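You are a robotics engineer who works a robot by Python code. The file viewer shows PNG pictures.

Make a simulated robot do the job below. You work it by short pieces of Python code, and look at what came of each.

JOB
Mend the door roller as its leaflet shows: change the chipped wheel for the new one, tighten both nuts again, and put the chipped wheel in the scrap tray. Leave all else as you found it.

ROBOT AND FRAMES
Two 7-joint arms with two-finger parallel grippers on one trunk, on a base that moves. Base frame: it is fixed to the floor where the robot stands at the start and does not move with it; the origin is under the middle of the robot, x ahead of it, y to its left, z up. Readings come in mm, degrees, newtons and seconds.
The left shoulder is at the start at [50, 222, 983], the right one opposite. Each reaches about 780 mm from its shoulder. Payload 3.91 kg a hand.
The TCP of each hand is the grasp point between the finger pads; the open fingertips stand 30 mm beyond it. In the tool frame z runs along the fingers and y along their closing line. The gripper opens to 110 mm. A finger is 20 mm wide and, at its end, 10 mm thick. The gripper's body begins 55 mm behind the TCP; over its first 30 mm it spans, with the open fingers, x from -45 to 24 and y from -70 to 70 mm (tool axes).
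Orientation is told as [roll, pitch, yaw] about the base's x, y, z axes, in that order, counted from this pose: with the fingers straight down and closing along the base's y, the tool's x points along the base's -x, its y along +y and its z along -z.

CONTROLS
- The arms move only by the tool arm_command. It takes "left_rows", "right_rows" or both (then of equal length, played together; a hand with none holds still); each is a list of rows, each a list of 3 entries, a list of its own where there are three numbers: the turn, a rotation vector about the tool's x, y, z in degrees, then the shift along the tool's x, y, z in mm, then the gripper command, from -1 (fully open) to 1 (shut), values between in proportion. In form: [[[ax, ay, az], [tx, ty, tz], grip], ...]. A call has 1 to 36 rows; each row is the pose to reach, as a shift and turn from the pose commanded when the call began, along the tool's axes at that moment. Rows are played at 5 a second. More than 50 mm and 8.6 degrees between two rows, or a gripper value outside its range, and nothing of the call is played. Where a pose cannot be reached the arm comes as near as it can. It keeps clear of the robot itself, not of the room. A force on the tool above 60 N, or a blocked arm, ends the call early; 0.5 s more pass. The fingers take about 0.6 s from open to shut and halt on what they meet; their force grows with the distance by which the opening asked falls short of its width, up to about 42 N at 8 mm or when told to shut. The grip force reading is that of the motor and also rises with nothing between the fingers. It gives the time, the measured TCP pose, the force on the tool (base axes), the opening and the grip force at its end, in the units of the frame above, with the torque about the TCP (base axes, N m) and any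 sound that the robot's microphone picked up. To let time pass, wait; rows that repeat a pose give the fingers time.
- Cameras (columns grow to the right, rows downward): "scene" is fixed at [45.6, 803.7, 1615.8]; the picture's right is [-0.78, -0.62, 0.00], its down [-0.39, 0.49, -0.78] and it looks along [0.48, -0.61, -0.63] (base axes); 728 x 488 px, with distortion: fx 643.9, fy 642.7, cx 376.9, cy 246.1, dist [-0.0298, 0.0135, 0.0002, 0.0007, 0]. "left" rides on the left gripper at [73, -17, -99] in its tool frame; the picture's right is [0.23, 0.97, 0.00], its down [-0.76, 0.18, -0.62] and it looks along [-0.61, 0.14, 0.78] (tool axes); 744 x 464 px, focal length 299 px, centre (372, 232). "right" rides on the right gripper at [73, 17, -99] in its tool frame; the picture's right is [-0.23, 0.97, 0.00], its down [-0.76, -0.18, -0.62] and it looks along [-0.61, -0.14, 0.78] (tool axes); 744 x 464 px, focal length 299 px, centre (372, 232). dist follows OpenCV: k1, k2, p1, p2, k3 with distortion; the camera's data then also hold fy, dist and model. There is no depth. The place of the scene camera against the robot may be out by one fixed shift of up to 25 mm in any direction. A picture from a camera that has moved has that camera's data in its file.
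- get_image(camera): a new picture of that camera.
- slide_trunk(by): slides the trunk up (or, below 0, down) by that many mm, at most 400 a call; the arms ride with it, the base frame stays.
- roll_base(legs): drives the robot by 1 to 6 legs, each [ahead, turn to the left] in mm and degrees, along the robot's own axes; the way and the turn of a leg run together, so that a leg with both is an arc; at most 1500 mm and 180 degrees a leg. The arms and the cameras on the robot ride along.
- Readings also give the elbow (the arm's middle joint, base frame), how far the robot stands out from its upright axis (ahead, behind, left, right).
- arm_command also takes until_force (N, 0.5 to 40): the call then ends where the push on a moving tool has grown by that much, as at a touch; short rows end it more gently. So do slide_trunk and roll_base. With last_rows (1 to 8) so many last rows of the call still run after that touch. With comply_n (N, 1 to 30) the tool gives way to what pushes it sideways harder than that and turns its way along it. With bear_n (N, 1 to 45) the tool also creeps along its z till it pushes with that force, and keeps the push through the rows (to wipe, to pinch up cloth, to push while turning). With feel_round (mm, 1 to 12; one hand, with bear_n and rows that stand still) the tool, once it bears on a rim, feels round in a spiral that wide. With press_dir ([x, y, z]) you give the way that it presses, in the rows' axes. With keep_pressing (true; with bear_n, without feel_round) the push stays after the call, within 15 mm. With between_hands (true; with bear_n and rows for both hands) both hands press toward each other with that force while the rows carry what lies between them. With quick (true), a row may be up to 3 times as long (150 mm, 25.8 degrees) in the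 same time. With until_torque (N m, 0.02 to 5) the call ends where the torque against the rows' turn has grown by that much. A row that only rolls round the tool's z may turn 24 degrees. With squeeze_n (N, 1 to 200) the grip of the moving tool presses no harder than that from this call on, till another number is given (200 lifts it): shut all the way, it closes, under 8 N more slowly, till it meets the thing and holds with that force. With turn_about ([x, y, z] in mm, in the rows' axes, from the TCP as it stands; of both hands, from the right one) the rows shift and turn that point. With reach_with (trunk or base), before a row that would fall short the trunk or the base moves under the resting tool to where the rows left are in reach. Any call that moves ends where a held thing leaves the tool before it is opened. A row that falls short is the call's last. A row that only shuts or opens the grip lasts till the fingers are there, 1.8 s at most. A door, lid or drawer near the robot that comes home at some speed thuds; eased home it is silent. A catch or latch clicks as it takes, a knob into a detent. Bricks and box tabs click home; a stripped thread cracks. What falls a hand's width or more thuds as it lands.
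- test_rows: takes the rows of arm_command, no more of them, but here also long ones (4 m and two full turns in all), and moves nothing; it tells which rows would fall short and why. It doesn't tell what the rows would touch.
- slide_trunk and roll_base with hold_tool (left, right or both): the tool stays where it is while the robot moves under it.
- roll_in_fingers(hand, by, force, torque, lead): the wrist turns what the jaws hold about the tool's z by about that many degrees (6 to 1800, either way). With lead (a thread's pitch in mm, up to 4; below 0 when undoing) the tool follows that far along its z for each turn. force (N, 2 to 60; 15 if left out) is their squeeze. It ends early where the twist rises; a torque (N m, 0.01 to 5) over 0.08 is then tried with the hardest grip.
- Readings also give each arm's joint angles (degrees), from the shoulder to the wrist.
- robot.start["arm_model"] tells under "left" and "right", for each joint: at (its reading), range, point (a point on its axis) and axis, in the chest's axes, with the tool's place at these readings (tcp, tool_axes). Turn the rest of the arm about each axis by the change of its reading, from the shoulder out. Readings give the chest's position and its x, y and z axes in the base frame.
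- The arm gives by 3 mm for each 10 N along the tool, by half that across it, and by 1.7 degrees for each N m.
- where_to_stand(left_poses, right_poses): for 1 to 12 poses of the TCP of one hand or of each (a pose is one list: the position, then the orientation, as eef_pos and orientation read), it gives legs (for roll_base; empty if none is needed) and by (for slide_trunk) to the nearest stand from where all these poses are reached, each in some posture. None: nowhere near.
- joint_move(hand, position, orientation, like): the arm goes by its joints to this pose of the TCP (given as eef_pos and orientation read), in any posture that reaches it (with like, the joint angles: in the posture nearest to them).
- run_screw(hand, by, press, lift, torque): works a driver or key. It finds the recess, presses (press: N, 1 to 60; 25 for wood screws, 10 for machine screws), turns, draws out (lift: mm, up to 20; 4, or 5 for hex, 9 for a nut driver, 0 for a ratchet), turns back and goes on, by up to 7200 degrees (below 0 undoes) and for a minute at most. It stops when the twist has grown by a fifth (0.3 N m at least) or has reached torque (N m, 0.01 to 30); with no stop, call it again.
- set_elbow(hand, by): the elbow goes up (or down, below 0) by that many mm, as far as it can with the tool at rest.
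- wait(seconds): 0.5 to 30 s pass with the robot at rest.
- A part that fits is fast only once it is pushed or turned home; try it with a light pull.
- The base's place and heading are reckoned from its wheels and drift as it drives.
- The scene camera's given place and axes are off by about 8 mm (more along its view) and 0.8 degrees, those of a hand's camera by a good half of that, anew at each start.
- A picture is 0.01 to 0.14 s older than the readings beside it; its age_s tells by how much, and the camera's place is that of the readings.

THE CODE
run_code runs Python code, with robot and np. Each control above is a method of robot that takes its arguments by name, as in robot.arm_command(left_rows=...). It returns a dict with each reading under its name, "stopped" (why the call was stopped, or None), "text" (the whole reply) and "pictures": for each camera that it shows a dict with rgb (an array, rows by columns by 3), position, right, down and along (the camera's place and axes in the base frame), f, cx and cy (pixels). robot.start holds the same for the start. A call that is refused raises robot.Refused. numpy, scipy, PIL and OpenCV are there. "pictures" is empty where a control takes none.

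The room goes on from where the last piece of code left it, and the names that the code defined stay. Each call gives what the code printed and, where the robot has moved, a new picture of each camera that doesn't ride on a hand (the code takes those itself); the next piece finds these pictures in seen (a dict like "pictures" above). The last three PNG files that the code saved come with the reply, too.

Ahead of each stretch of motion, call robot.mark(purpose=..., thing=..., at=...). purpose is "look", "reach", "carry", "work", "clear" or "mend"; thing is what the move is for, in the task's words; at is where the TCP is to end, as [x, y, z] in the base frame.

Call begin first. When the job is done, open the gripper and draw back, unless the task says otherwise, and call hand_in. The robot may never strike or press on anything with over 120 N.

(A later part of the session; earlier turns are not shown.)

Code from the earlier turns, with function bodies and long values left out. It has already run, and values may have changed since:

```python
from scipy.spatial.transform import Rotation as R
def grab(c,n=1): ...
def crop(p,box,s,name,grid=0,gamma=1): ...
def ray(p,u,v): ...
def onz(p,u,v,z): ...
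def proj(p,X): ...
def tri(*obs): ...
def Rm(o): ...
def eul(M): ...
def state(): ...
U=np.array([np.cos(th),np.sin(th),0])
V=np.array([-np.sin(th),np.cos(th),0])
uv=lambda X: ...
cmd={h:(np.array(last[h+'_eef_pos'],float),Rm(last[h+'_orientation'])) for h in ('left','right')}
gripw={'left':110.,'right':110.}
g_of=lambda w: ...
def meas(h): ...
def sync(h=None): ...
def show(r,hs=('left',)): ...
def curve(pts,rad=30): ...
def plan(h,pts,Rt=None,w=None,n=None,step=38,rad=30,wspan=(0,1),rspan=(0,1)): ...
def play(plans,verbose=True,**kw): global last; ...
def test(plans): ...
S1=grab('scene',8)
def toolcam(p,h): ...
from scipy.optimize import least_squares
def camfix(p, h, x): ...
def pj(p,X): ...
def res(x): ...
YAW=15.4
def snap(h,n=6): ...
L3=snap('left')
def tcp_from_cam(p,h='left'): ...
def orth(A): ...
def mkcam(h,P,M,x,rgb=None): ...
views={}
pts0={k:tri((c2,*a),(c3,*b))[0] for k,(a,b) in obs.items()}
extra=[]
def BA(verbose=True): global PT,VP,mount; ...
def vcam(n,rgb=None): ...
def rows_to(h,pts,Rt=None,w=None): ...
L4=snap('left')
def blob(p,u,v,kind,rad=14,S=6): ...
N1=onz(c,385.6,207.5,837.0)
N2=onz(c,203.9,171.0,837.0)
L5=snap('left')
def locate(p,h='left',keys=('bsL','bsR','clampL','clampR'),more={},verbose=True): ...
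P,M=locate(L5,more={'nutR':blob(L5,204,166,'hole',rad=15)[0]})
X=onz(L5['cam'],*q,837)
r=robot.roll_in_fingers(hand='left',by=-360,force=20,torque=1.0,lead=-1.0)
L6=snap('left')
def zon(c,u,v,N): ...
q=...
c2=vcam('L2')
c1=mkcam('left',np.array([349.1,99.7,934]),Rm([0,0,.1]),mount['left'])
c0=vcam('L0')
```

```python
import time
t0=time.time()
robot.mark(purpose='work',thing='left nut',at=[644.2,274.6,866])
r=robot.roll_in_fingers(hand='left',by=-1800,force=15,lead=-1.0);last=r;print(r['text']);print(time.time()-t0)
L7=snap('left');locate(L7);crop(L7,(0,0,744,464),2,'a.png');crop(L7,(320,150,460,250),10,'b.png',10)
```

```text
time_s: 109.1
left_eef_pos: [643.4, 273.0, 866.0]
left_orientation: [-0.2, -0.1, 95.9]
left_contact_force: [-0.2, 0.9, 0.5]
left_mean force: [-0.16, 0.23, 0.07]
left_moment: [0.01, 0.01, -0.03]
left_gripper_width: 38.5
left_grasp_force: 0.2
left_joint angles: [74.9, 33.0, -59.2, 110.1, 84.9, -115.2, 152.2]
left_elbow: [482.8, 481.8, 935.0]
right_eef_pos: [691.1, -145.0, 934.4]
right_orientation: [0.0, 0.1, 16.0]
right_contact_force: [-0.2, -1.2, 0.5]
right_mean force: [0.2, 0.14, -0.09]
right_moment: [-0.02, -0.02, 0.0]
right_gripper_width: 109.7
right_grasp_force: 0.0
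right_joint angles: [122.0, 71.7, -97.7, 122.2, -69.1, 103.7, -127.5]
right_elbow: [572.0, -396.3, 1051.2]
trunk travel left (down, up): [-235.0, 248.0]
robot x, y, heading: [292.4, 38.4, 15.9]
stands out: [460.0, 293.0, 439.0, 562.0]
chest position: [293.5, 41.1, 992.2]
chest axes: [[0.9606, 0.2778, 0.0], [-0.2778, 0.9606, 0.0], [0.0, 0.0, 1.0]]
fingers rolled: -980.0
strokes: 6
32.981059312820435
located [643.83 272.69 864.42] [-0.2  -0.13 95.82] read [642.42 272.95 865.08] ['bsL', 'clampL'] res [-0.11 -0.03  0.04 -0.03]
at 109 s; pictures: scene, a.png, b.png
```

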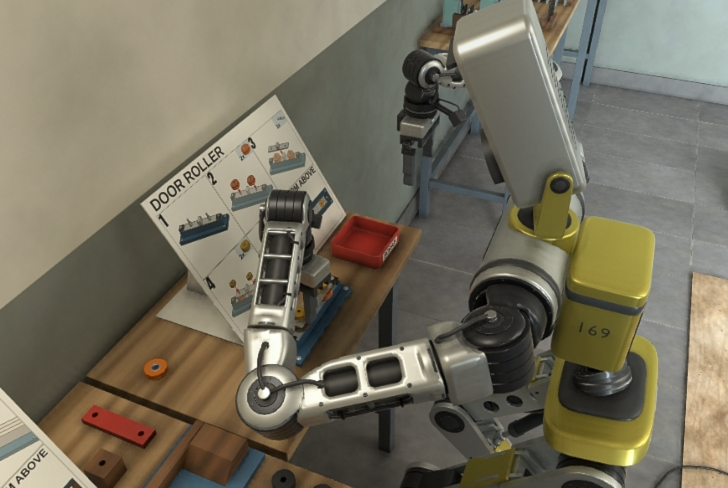

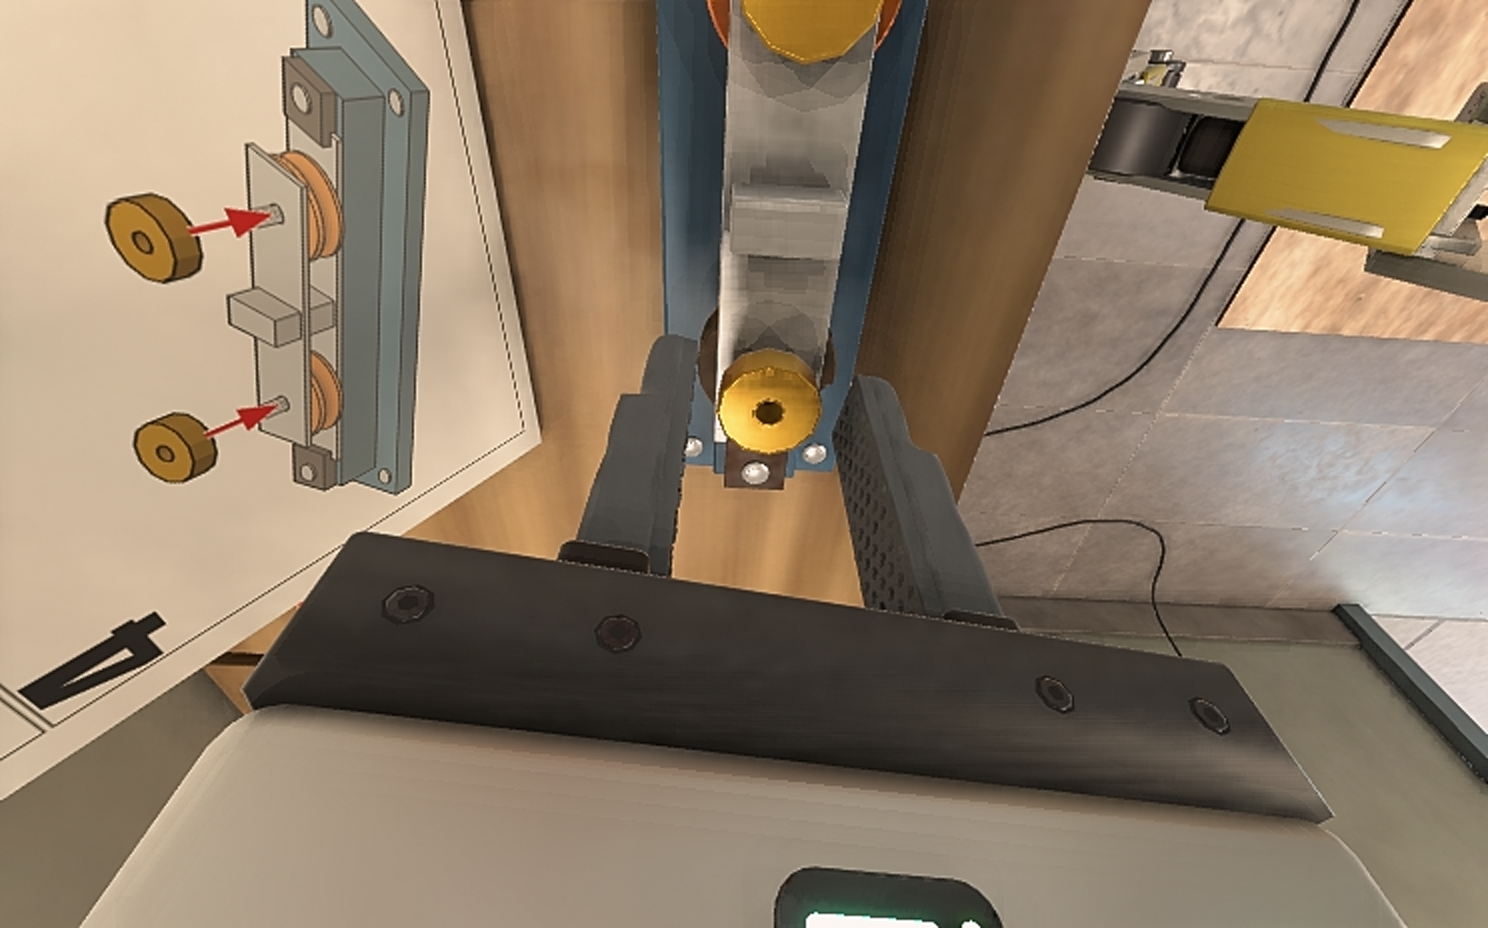

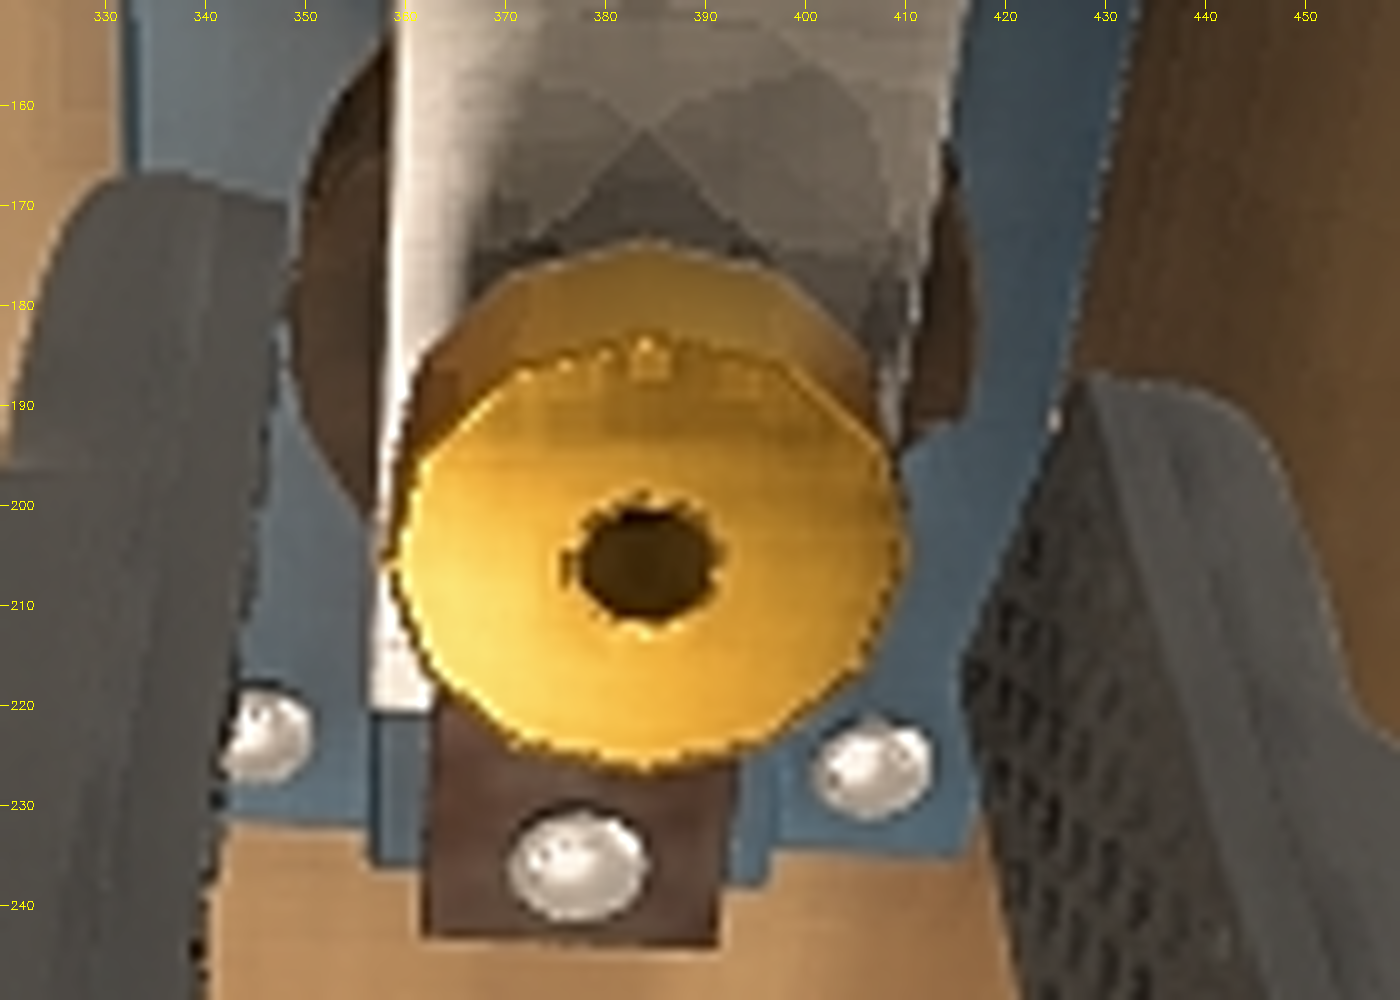

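```python
print(r['stopped'],[k for k in r if not k.startswith(('left_','right_'))])
for n,p in (('L5',L5),('L6',L6),('L7',L7)):
    views[n]=dict(h='left',P=(p['pose'][0]+tcp_from_cam(p)[0])/2,M=orth(p['pose'][1]+Rm(tcp_from_cam(p)[1])),s=0.8,obs=dict(p['ob']))
views['L5']['obs']['nutL']=(385.55,202.31)
views['L6']['obs']['nutR']=blob(L6,*pj(L6['cam'],N2),'hole',rad=15)[0]
views['L6']['obs']['nut6']=(384.5,205.38);pts0['nut6']=np.array([644.,274.6,838])
views['L7']['obs']['nut7']=(384.2,205.9);pts0['nut7']=np.array([644.,274.6,840.7])
views['L7']['obs']['tabfar']=(366,124.7)
views['L7']['obs'].pop('tabfar')
extra.append(lambda pt,vp:np.r_[(pt['nut7']-pt['nutL']-[0,0,3.7])/[.15,.15,.4],(pt['nut6']-pt['nutL']-[0,0,1.0])/[.15,.15,.2]])
views['L4']['obs'].pop('leaf')
BA()
```

```text
None ['stopped', 'text', 'time_s', 'trunk travel left (down, up)', 'robot x, y, heading', 'stands out', 'chest position', 'chest axes', 'fingers rolled', 'strokes', 'pictures']
mount {'left': array([ 2.41, -6.32, -0.4 ,  0.1 ,  0.05,  0.  ]), 'right': array([ 1.34, -5.4 , -1.66,  0.53,  0.06, -0.39])} hw 9.485850243687963 cost 18.69777105661656 [('fing', array([2.3, 0.4]))]
L2 [601.11 233.34 933.89] [-0.09  0.14 -0.11] [ 0.01  0.01 16.14]
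L3 [641.94 272.86 888.21] [0.24 0.26 0.31] [-0.08  0.17 15.3 ]
L0 [421.52 362.78 949.13] [ 0.42  0.28 -0.27] [ 0.01 -0.    0.  ]
L4 [641.98 272.85 859.88] [-0.72 -0.75  0.43] [ 0.06 -0.2  15.74]
L5 [644.46 274.35 859.87] [ 0.47  0.43 -0.35] [-0.18 -0.07 15.31]
L6 [642.71 273.73 861.2 ] [ 0.17 -0.82 -0.13] [-0.07  0.08 15.56]
L7 [642.9  272.79 864.86] [ 0.48 -0.17 -0.23] [-0.2  -0.14 95.82]
bsL [606.68 318.73 788.87] [0.45 0.72 1.18]
bsR [656.91 136.67 788.87] [0.68 0.74 1.18]
clampL [631.75 313.93 815.72] [0.48 0.7  1.07]
clampR [675.72 153.66 815.72] [0.77 0.64 1.08]
leaf [708.06 354.19 776.77] [1.94 1.71 2.38]
nut6 [642.83 273.78 840.33] [0.52 0.49 0.93]
nut7 [642.79 273.83 843.13] [0.51 0.5  0.92]
nutL [642.8  273.81 839.33] [0.51 0.47 0.91]
nutR [664.86 193.72 839.32] [0.65 0.37 0.91]
plateL [624.32 286.15 827.1 ] [0.51 0.53 0.5 ]
tabfar [667.04 231.4  836.61] [1.21 0.37 1.79]
tcorner [499.96 457.81 776.76] [0.99 2.22 2.17]
at 109 s; pictures: none, as the robot has not moved
```

```python
N1=PT['nutL'].copy();N2=PT['nutR'].copy()
robot.mark(purpose='work',thing='left nut',at=[642.8,273.8,868])
r=robot.roll_in_fingers(hand='left',by=-1440,force=15,lead=-1.0);last=r;print(r['stopped']);print(r['text'])
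L8=snap('left');locate(L8);crop(L8,(0,0,744,464),2,'a.png');crop(L8,(320,150,460,250),10,'b.png',10)
```

```text
it has come off its thread and is still held
time_s: 125.1
left_eef_pos: [643.1, 274.3, 869.4]
left_orientation: [-0.2, -0.2, 96.1]
left_contact_force: [-0.1, -0.5, 0.3]
left_moment: [0.03, 0.03, 0.0]
left_gripper_width: 24.9
left_grasp_force: 12.3
left_joint angles: [80.2, 34.8, -64.1, 109.7, 88.7, -111.8, 152.8]
left_elbow: [479.0, 486.9, 952.3]
right_eef_pos: [691.2, -144.9, 934.7]
right_orientation: [0.0, 0.1, 16.0]
right_contact_force: [-0.1, 0.1, -0.9]
right_moment: [0.01, 0.01, 0.02]
right_gripper_width: 109.7
right_grasp_force: 0.1
right_joint angles: [122.3, 71.5, -97.5, 121.9, -68.8, 104.0, -127.5]
right_elbow: [574.5, -395.0, 1045.1]
trunk travel left (down, up): [-234.0, 249.0]
robot x, y, heading: [292.4, 38.4, 15.9]
stands out: [460.0, 293.0, 445.0, 562.0]
chest position: [293.0, 39.4, 987.3]
chest axes: [[0.9606, 0.2778, 0.0], [-0.2778, 0.9606, 0.0], [0.0, 0.0, 1.0]]
fingers rolled: -180.0
strokes: 2
stopped: it has come off its thread and is still held
located [643.1  274.32 869.43] [-0.16 -0.21 96.11] read [642.7  274.11 869.38] ['clampL'] res [-0.03  0.01]
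at 125 s; pictures: scene, a.png, b.png
```

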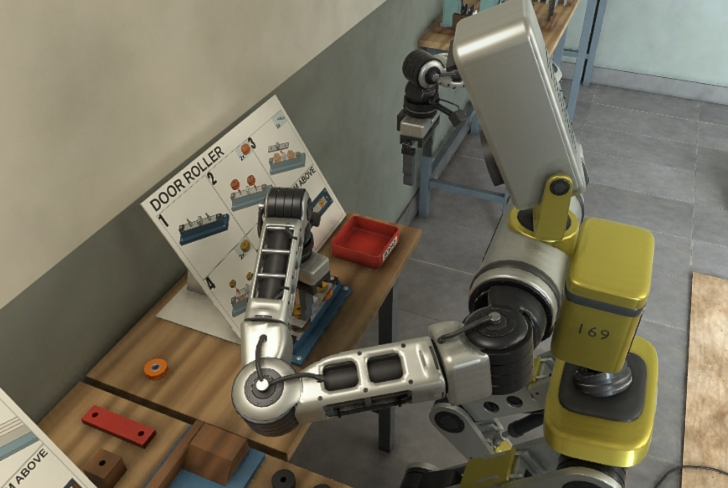

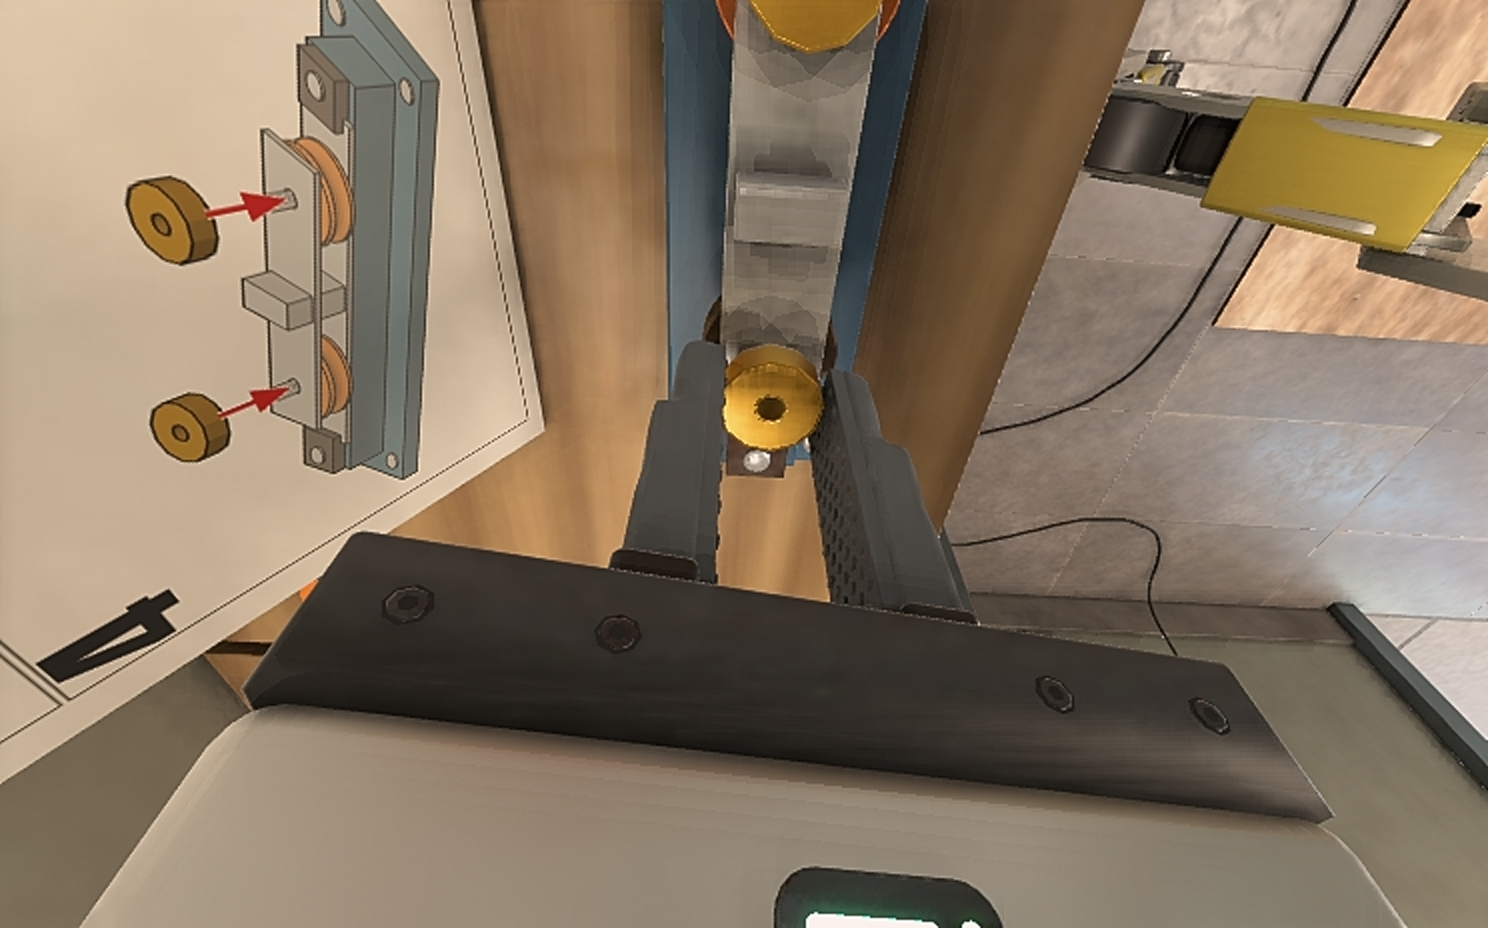

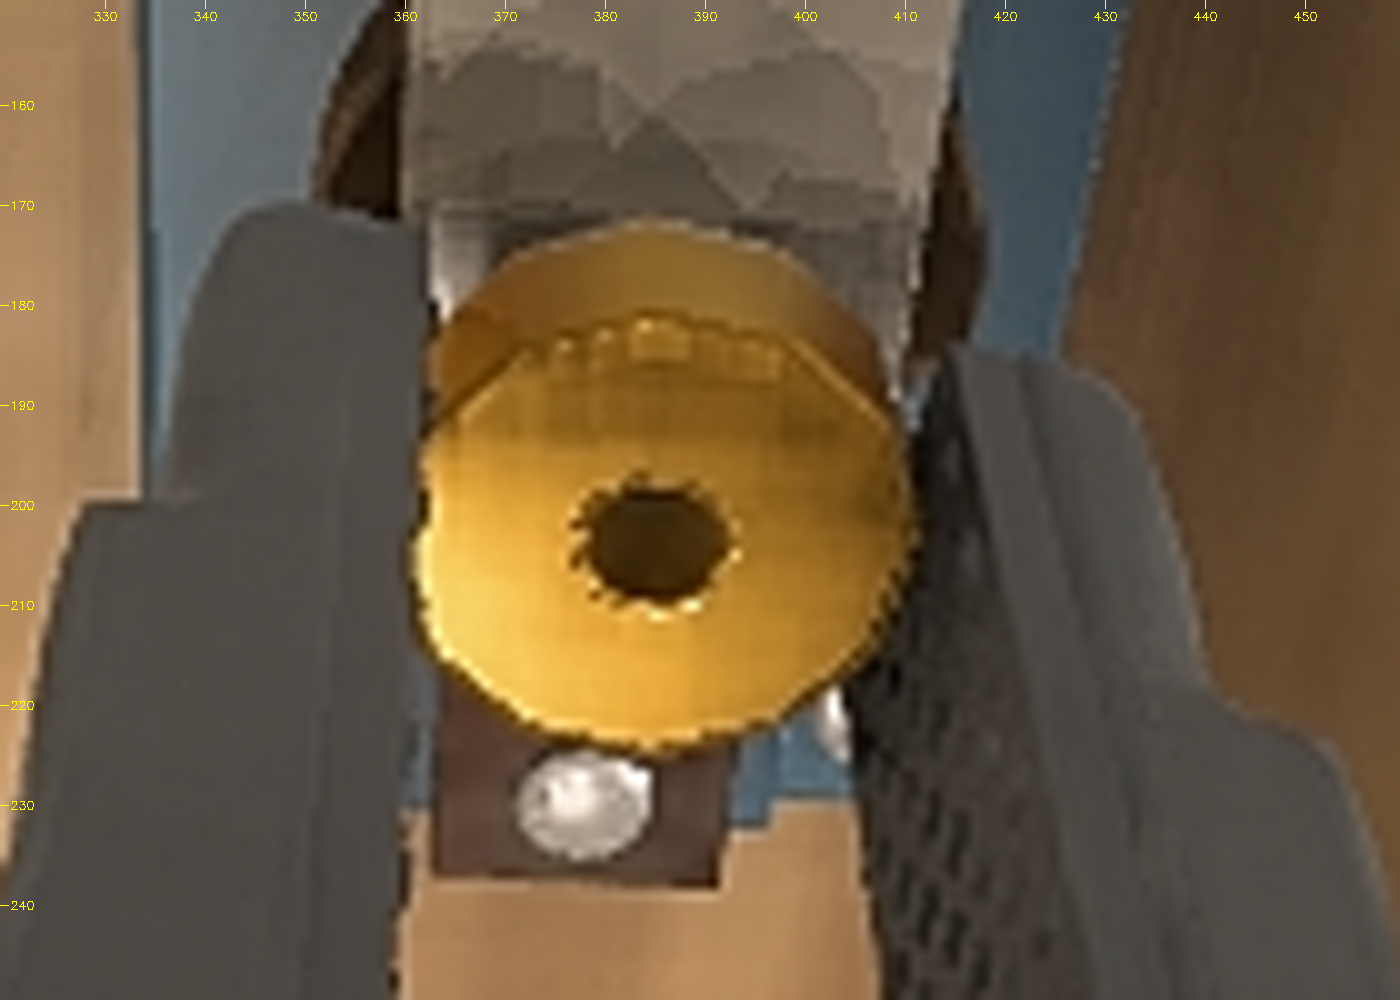

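```python
XY=lambda u,v:(u*U+v*V)[:2]
cmd['left']=L8['vp'];gripw['left']=0
A=XY(680,225);B=XY(730,225);print(A,B)
P=cmd['left'][0]
robot.mark(purpose='carry',thing='left nut',at=[*A,809])
pl=plan('left',[[P[0],P[1],892],[*A,880],[*A,817]],[0,0,YAW],w=0,n=18,rad=30,rspan=(0.05,0.95))
r=play({'left':pl},squeeze_n=20);print(r['left_elbow'])
if not r['stopped']:
    pl=rows_to('left',[[*A,z] for z in np.arange(815.5,802,-1.25)],w=0)
    r=play({'left':pl},until_force=2);print(r['text'][-420:])
L9=snap('left');locate(L9);crop(L9,(0,0,744,464),2,'a.png');crop(L9,(320,150,460,250),10,'b.png',10)
```

```text
[595.14 398.54] [643.32 411.9 ]
t 129.1 stopped None
  left [594.1, 399.0, 818.2] [-0.1, 0.1, 15.6] F [0.7, 0.2, -1.0] M [0.02, -0.01, 0.01] w 24.5 gf 20.5 q [84.0, 63.1, -80.2, 116.5, 89.6, -95.1, 52.6]
[351.2, 555.5, 981.4]
t 130.9 stopped stopped in row 7 (left hand): the force on the tool changed by as much as was asked; the commanded pose now lies on the row's line, as far along as the tool got
  left [594.8, 397.9, 814.3] [-0.1, 0.0, 15.6] F [0.3, -0.8, 0.5] M [0.01, 0.06, -0.03] w 24.5 gf 20.7 q [83.4, 63.0, -80.4, 116.7, 89.1, -94.6, 52.9]
: [220.0, -120.0]
trunk travel left (down, up): [-236.0, 246.0]
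robot x, y, heading: [292.4, 38.5, 15.9]
stands out: [437.0, 293.0, 543.0, 562.0]
chest position: [293.0, 39.3, 994.3]
chest axes: [[0.9606, 0.2778, 0.0], [-0.2778, 0.9606, 0.0], [0.0, 0.0, 1.0]]
stopped in row 7 (left hand): the force on the tool changed by as much as was asked; the commanded pose now lies on the row's line, as far along as the tool got
located [593.84 397.08 813.59] [-0.09 -0.06 15.61] read [594.3  398.01 813.25] ['bsL', 'clampL'] res [ 0.52  0.13 -0.53 -0.14]
at 131 s; pictures: scene, a.png, b.png
```

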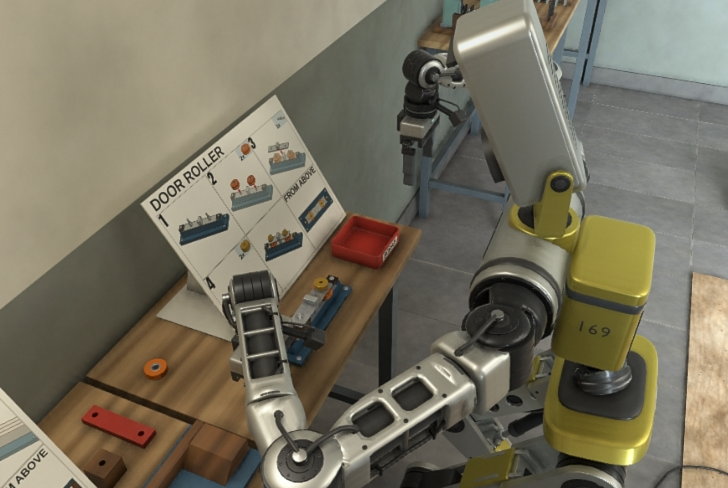

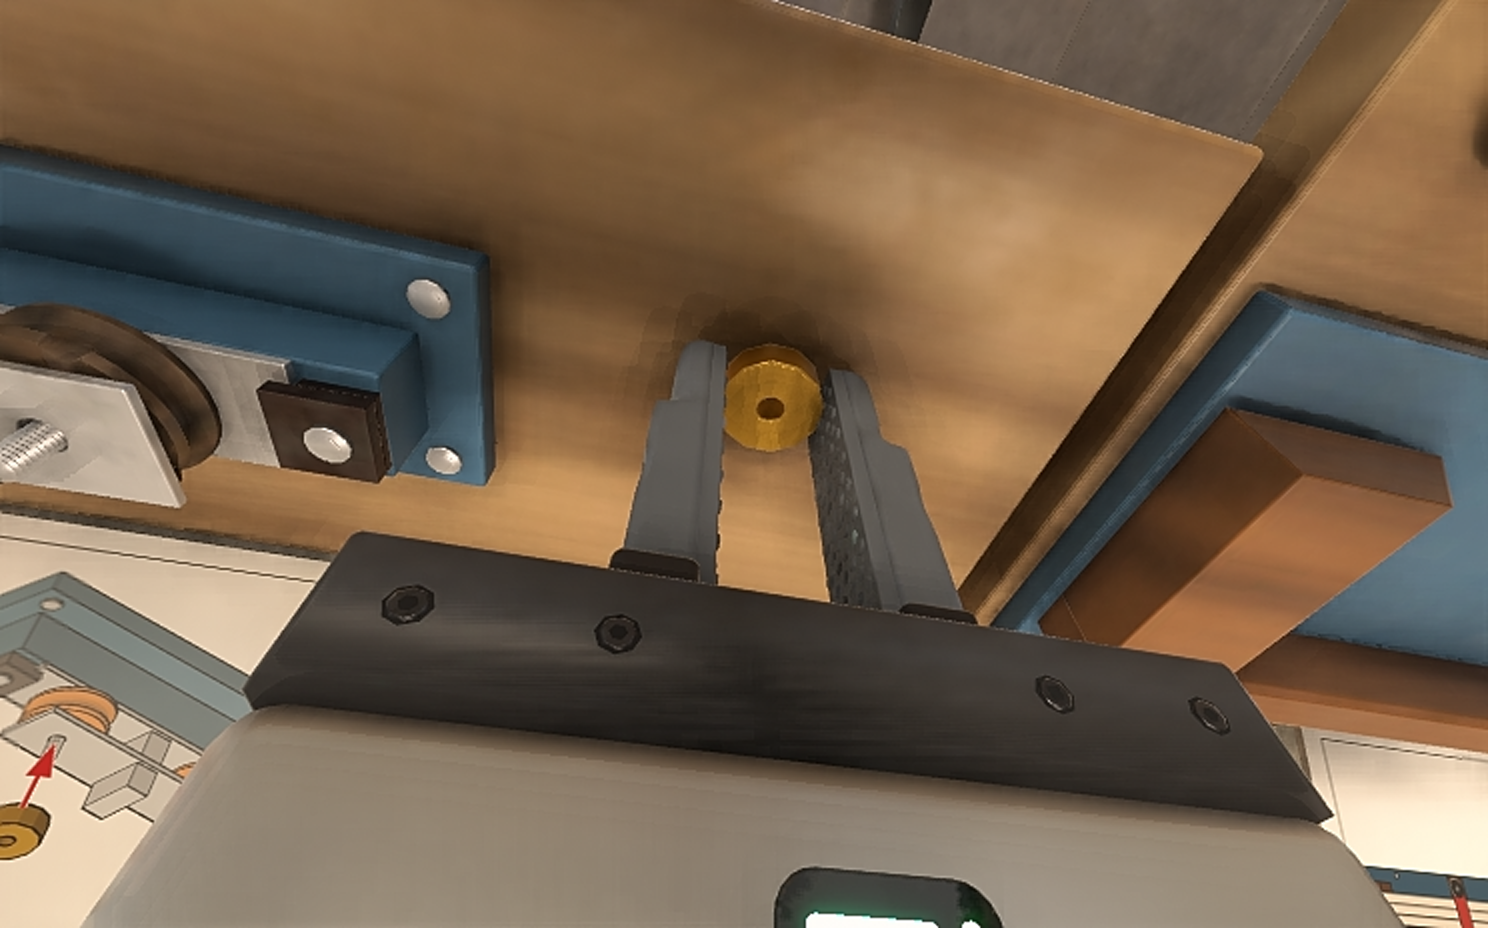

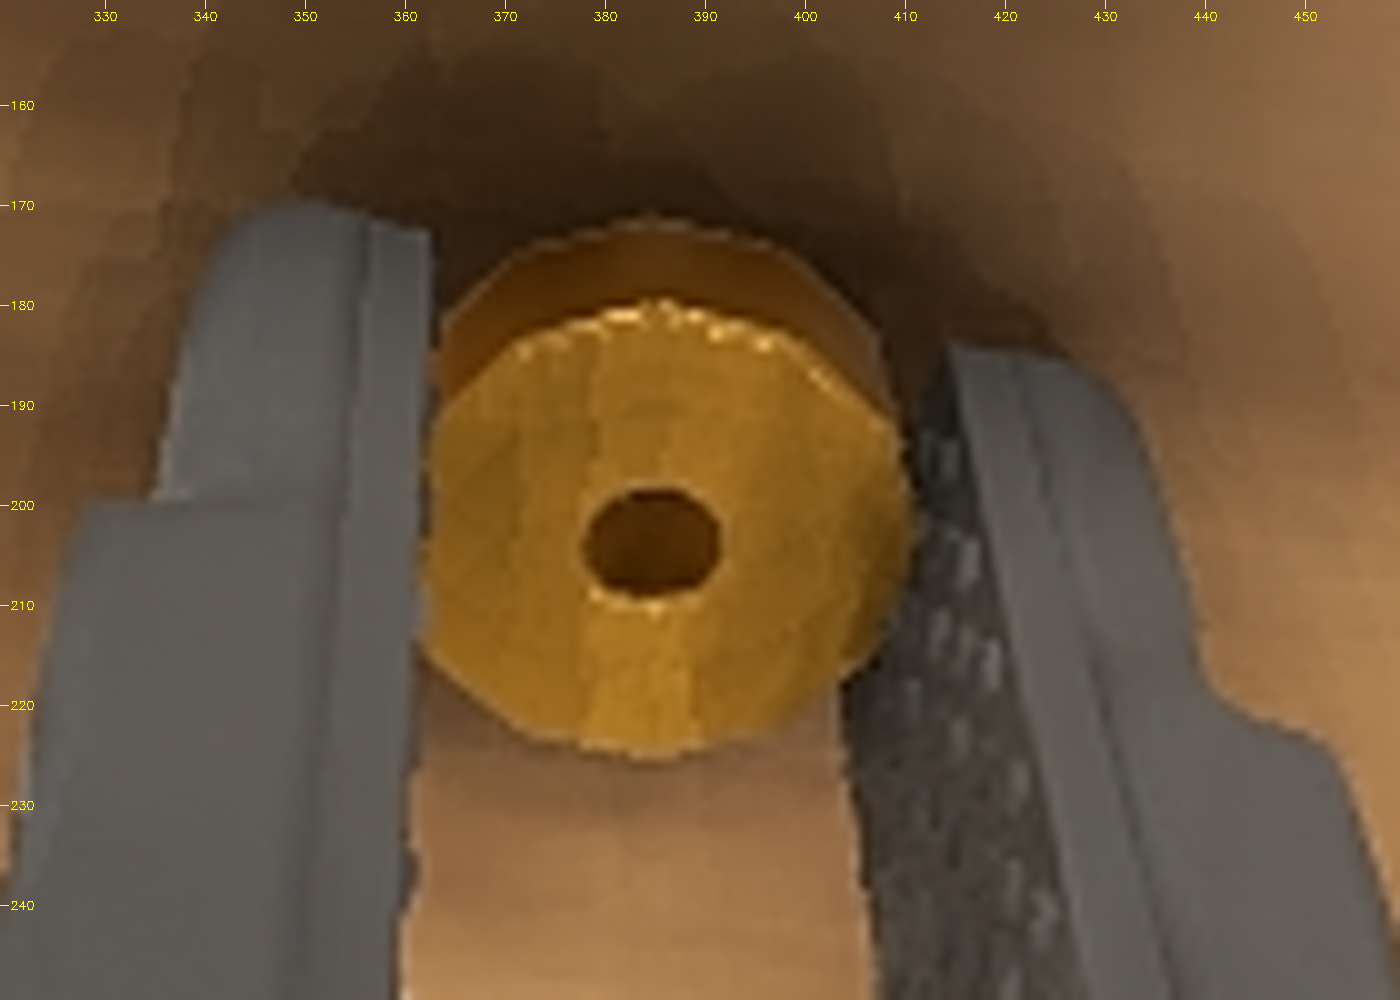

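```python
views['L9']=dict(h='left',P=np.array([594.5,398.2,813.4]),M=L9['vp'][1],s=0.7,obs=dict(L9['ob'],tcorner=(631.3,75.3)))
BA(False);N1=PT['nutL'].copy();N2=PT['nutR'].copy();print(N1,N2,VP['L9'][0],PT['tcorner'])
cmd['left']=(VP['L9'][0].copy(),VP['L9'][1].copy());PA=cmd['left'][0].copy()
robot.mark(purpose='clear',thing='left nut',at=[*PA[:2],835])
r=play({'left':rows_to('left',[PA],w=38)},verbose=False)
robot.mark(purpose='reach',thing='right nut',at=[N2[0],N2[1],860])
pl=plan('left',[[PA[0],PA[1],895],[N2[0],N2[1],900],[N2[0],N2[1],860.5]],[0,0,YAW],w=38,n=17,rad=35)
r=play({'left':pl})
L10=snap('left');P,M=locate(L10,more={'nutR':blob(L10,385,205,'hole')[0]});print(M.T@(N2-P));crop(L10,(0,0,744,464),2,'a.png');crop(L10,(470,170,590,260),10,'b.png',10)
```

```text
[643.07 274.14 838.95] [665.09 193.82 838.95] [594.41 397.5  812.93] [499.6  459.53 776.28]
t 135.2 stopped None
  left [665.9, 194.2, 860.3] [-0.1, 0.0, 15.1] F [-0.7, 0.0, 0.2] M [0.0, 0.02, -0.01] w 38.4 gf 0.1 q [94.1, 23.6, -84.3, 102.9, 95.3, -96.2, 78.7]
located [664.76 195.83 859.67] [-0.06 -0.01 15.12] read [664.76 194.56 860.02] ['bsL', 'bsR', 'clampL', 'clampR', 'nutR'] res [-0.03 -0.09 -0.06 -0.05 -0.08  0.05  0.08 -0.08  0.11  0.16]
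[ 0.2  -2.   20.72]
at 135 s; pictures: scene, a.png, b.png
```

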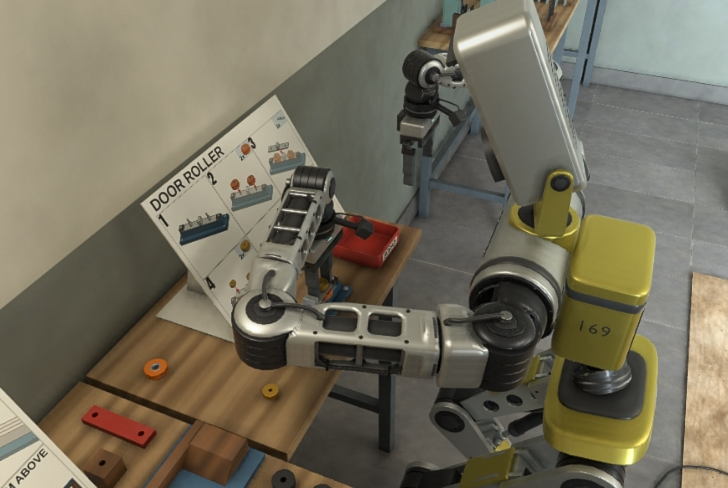

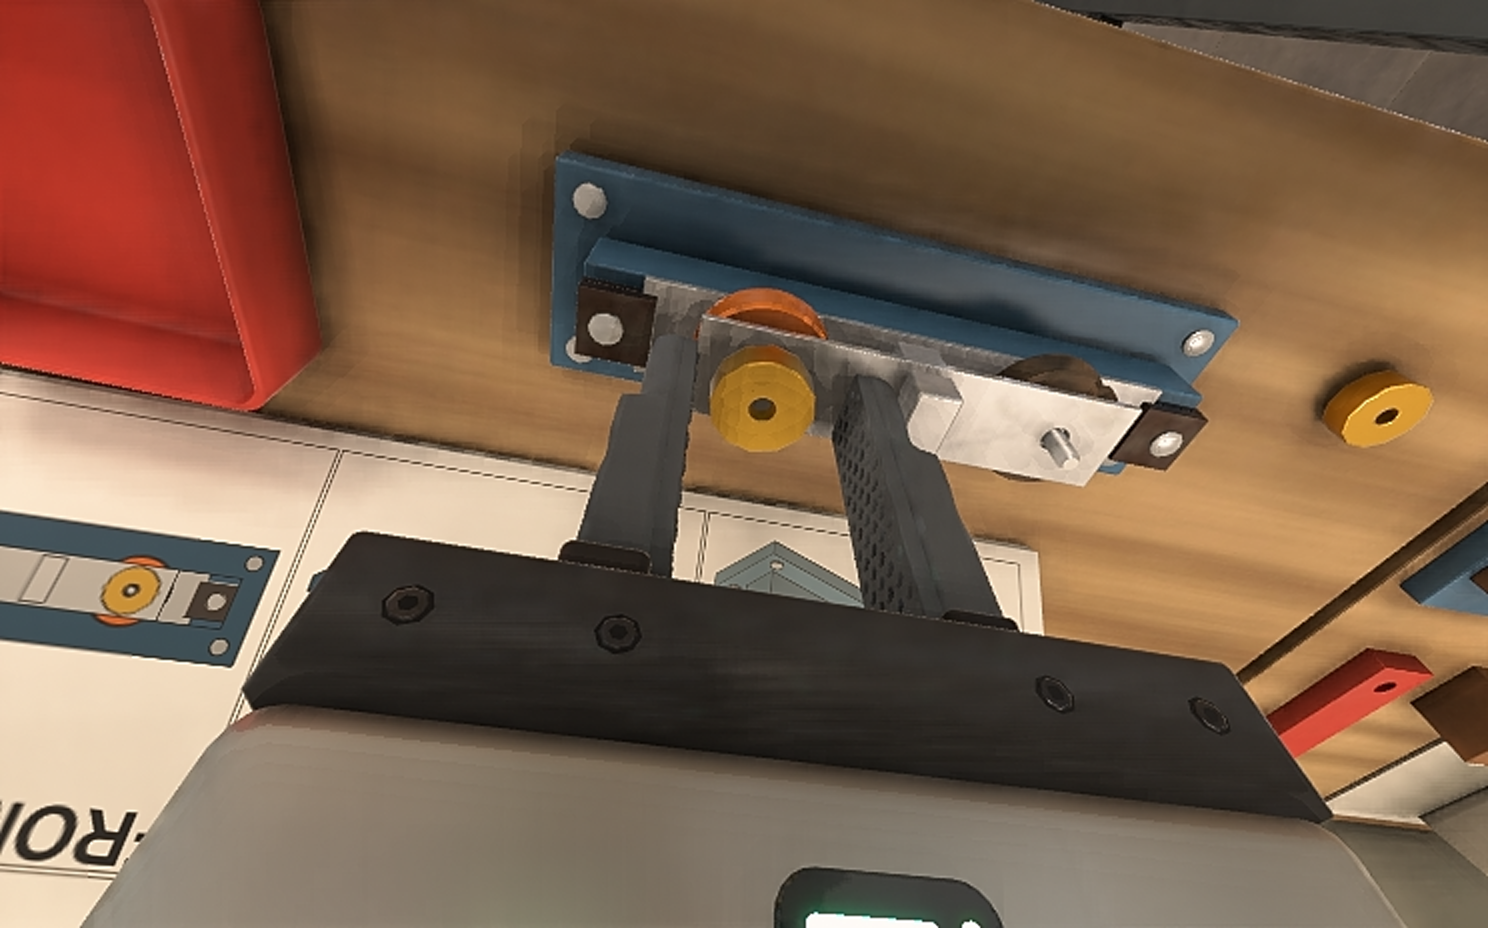

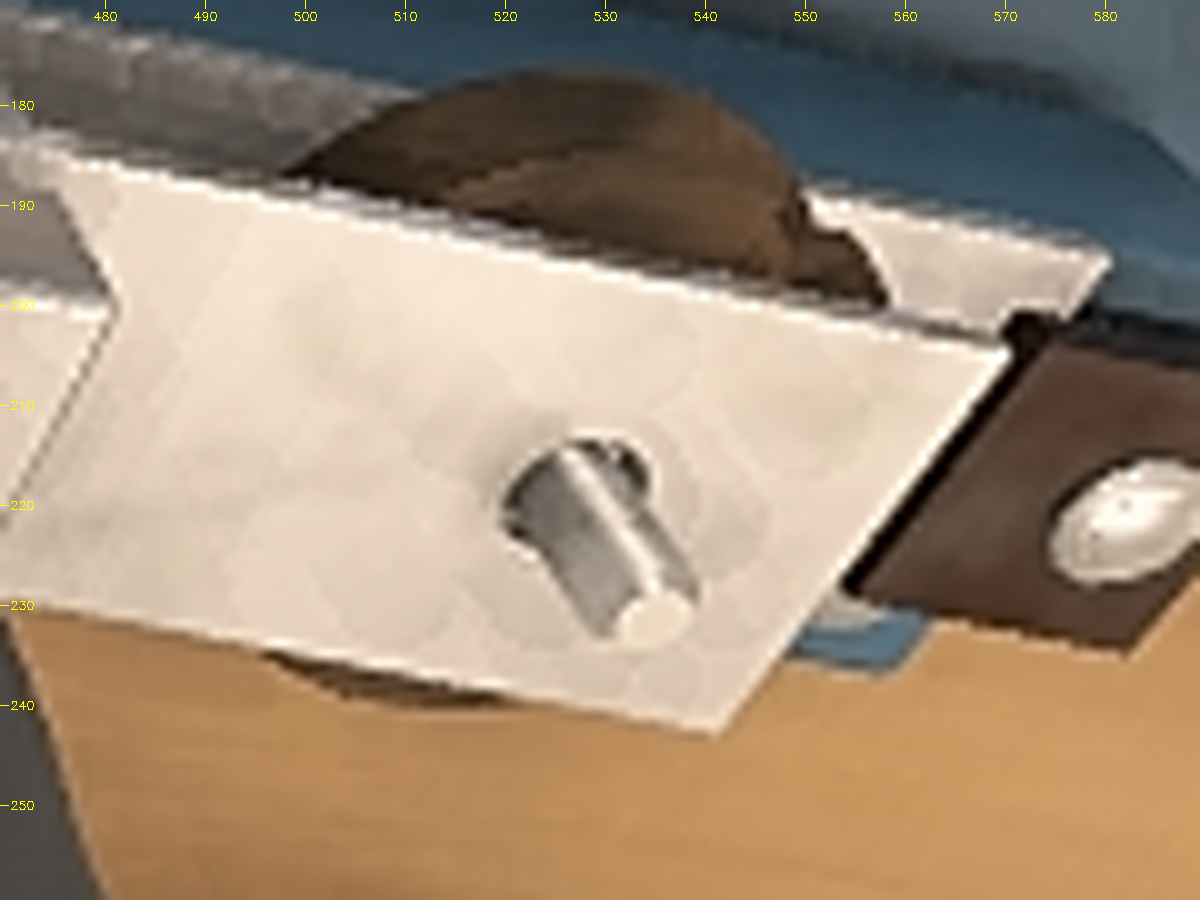

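```python
def addview(n,p,h='left',s=0.8,**more):
    Pc,oc=tcp_from_cam(p,h)
    views[n]=dict(h=h,P=(p['pose'][0]+Pc)/2,M=orth(p['pose'][1]+Rm(oc)),s=s,obs=dict(p['ob'],**more))
views['L9']['obs'].pop('tcorner')
addview('L10',L10,plateL=(570.8,204.6))
BA();N1=PT['nutL'].copy();N2=PT['nutR'].copy()
c=vcam('L10');print('stud top',zon(c,535,231.3,N1),'hole',zon(c,527,219,N1))
cmd['left']=(VP['L10'][0].copy(),VP['L10'][1].copy())
robot.mark(purpose='work',thing='right nut',at=[N2[0],N2[1],865])
r=play({'left':rows_to('left',[[N2[0],N2[1],859.8]]*2,[0,0,YAW],w=[33,0])},squeeze_n=25)
r=robot.roll_in_fingers(hand='left',by=-1800,force=15,torque=1.0,lead=-1.0);last=r;show(r);print(r['fingers rolled'],r['strokes'],r['left_elbow'])
L11=snap('left');locate(L11);crop(L11,(0,0,744,464),2,'a.png')
```

```text
mount {'left': array([ 2.71, -6.28, -0.38,  0.09, -0.04,  0.06]), 'right': array([ 1.36, -5.4 , -1.65,  0.53,  0.05, -0.39])} hw 9.502961429139152 cost 20.824675317202278 [('fing', array([2.3, 0.5]))]
L2 [601.06 233.3  933.92] [-0.14  0.1  -0.08] [ 0.01  0.02 16.14]
L3 [642.01 272.9  888.33] [0.31 0.3  0.43] [-0.08  0.16 15.3 ]
L0 [421.35 363.19 948.89] [ 0.25  0.69 -0.51] [0.02 0.01 0.  ]
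L4 [642.09 272.9  859.92] [-0.61 -0.7   0.47] [ 0.06 -0.2  15.74]
L5 [644.56 274.41 859.93] [ 0.58  0.49 -0.3 ] [-0.18 -0.07 15.31]
L6 [642.81 273.79 861.25] [ 0.27 -0.76 -0.08] [-0.07  0.07 15.56]
L7 [643.32 272.77 864.82] [ 0.9  -0.19 -0.26] [-0.2  -0.14 95.82]
L9 [594.21 397.57 813.21] [-0.29 -0.63 -0.19] [-0.09 -0.06 15.6 ]
L10 [664.72 195.41 859.99] [-0.04  0.85 -0.03] [-0.05 -0.01 15.13]
bsL [606.91 318.99 788.68] [0.39 0.46 0.71]
bsR [657.04 136.55 788.68] [0.58 0.56 0.71]
clampL [632.12 314.38 815.2 ] [0.39 0.44 0.63]
clampR [676.15 153.3  815.19] [0.57 0.48 0.64]
leaf [708.63 354.49 776.57] [1.88 1.67 2.32]
nut6 [643.17 274.   839.91] [0.42 0.37 0.64]
nut7 [643.13 274.04 842.71] [0.41 0.38 0.67]
nutL [643.15 274.03 838.91] [0.41 0.36 0.61]
nutR [665.23 193.55 838.9 ] [0.5  0.33 0.61]
plateL [624.57 286.22 826.97] [0.43 0.51 0.47]
tabfar [667.3  231.4  836.42] [1.18 0.34 1.7 ]
tcorner [500.17 458.29 776.56] [0.86 2.13 2.1 ]
stud top [643.11 274.04 836.33] hole [642.95 274.1  825.51]
t 136.3 stopped None
  left [665.4, 193.4, 860.0] [-0.1, 0.0, 15.7] F [1.0, -1.7, 0.0] M [-0.18, -0.09, 0.03] w 24.9 gf 24.4 q [94.1, 23.2, -84.3, 102.5, 95.3, -96.3, 79.2]
t 205.1 stopped None
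  left [664.5, 192.4, 862.7] [0.0, 0.3, 86.6] F [0.4, 0.7, 0.0] M [0.01, 0.01, -0.02] w 39.7 gf 0.1 q [74.2, 18.1, -61.8, 103.1, 79.6, -115.1, 149.2]
-970.0 6 [525.8, 419.2, 931.7]
located [665.21 193.55 862.18] [-0.03  0.29 86.59] read [664.27 193.02 862.12] ['bsL', 'bsR', 'clampR'] res [-0.08  0.   -0.04 -0.07  0.04  0.09]
at 205 s; pictures: scene, a.png
```

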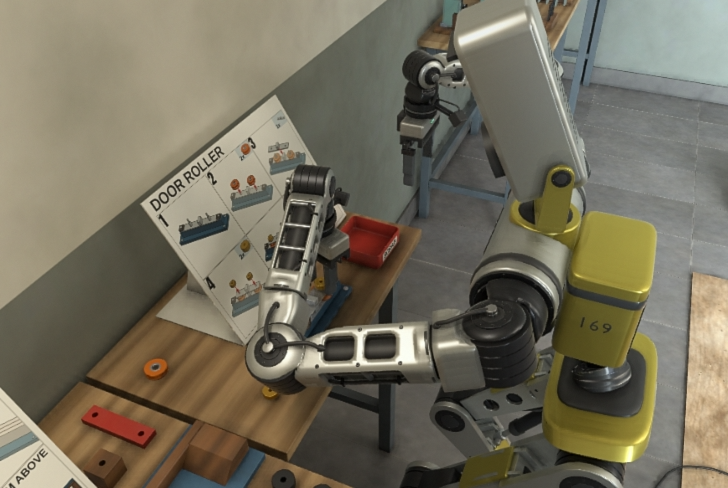

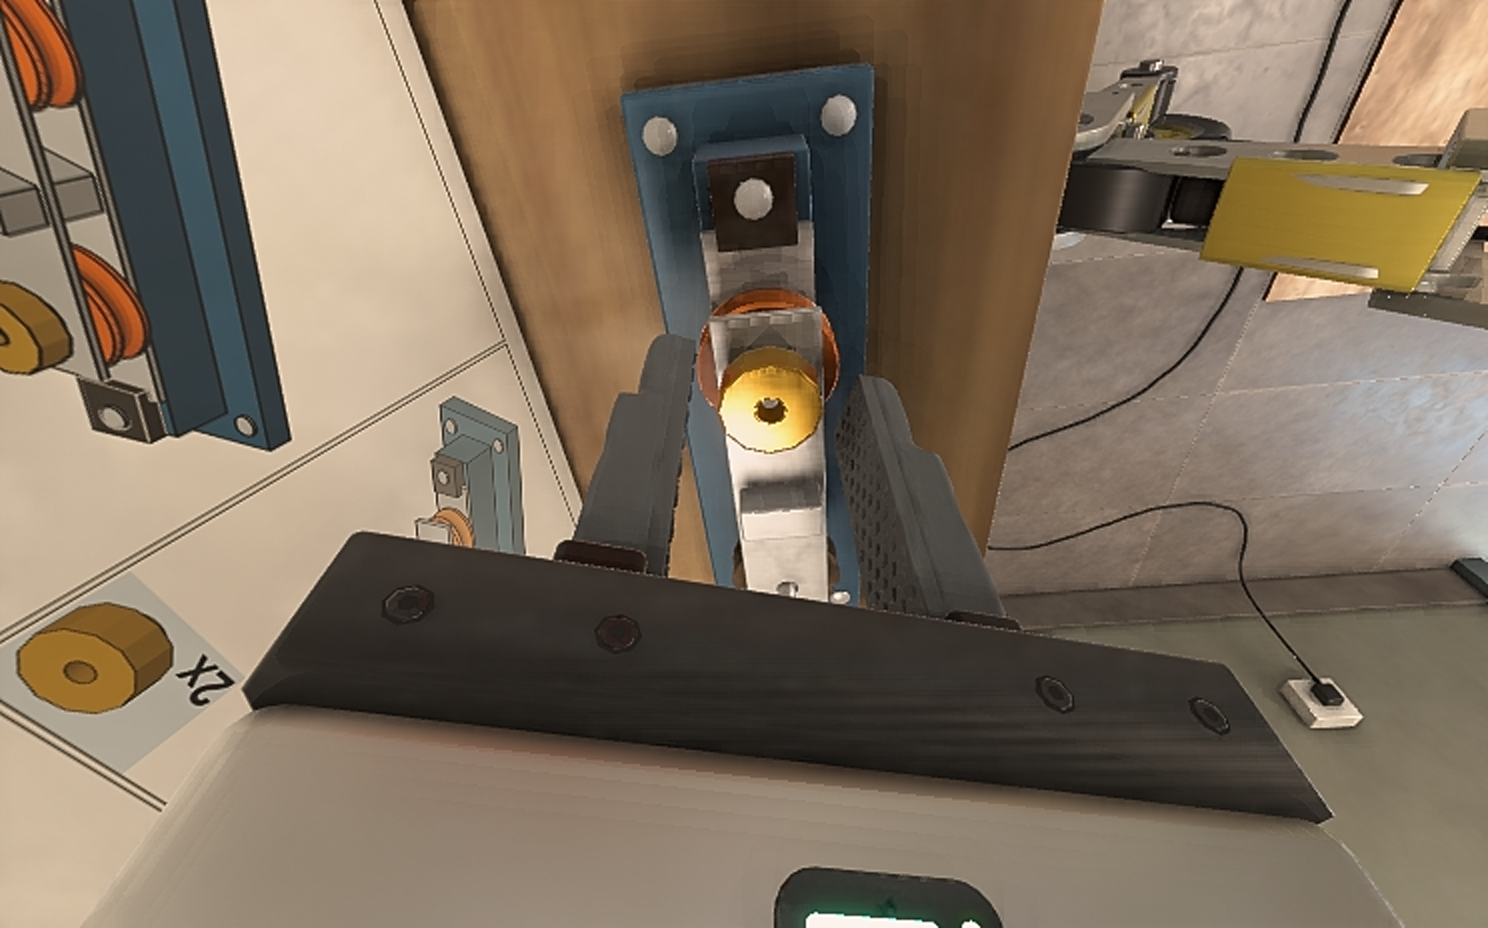

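```python
print(zon(L11['cam'],*blob(L11,385,205,'hole')[0],N2))
robot.mark(purpose='work',thing='right nut',at=[N2[0],N2[1],869])
r=robot.roll_in_fingers(hand='left',by=-1080,force=15,lead=-1.0);last=r;show(r);print(r['fingers rolled'],r['strokes'],r['left_elbow'])
L12=snap('left');locate(L12);crop(L12,(0,0,744,464),2,'a.png');crop(L12,(320,150,460,250),10,'b.png',10)
```

```text
[666.79 193.9  844.84]
t 270.6 stopped it has come off its thread and is still held
  left [665.7, 191.5, 870.1] [-0.5, 0.6, 87.2] F [-0.1, 0.5, -0.2] M [0.02, -0.01, 0.01] w 24.9 gf 12.6 q [78.6, 19.7, -65.2, 103.3, 83.6, -111.7, 150.9]
-900.0 6 [529.6, 427.2, 951.4]
located [664.97 192.71 869.38] [-0.56  0.61 87.12] read [665.26 192.29 869.07] ['bsR', 'clampR'] res [-0.03 -0.14  0.04  0.16]
at 271 s; pictures: scene, a.png, b.png
```

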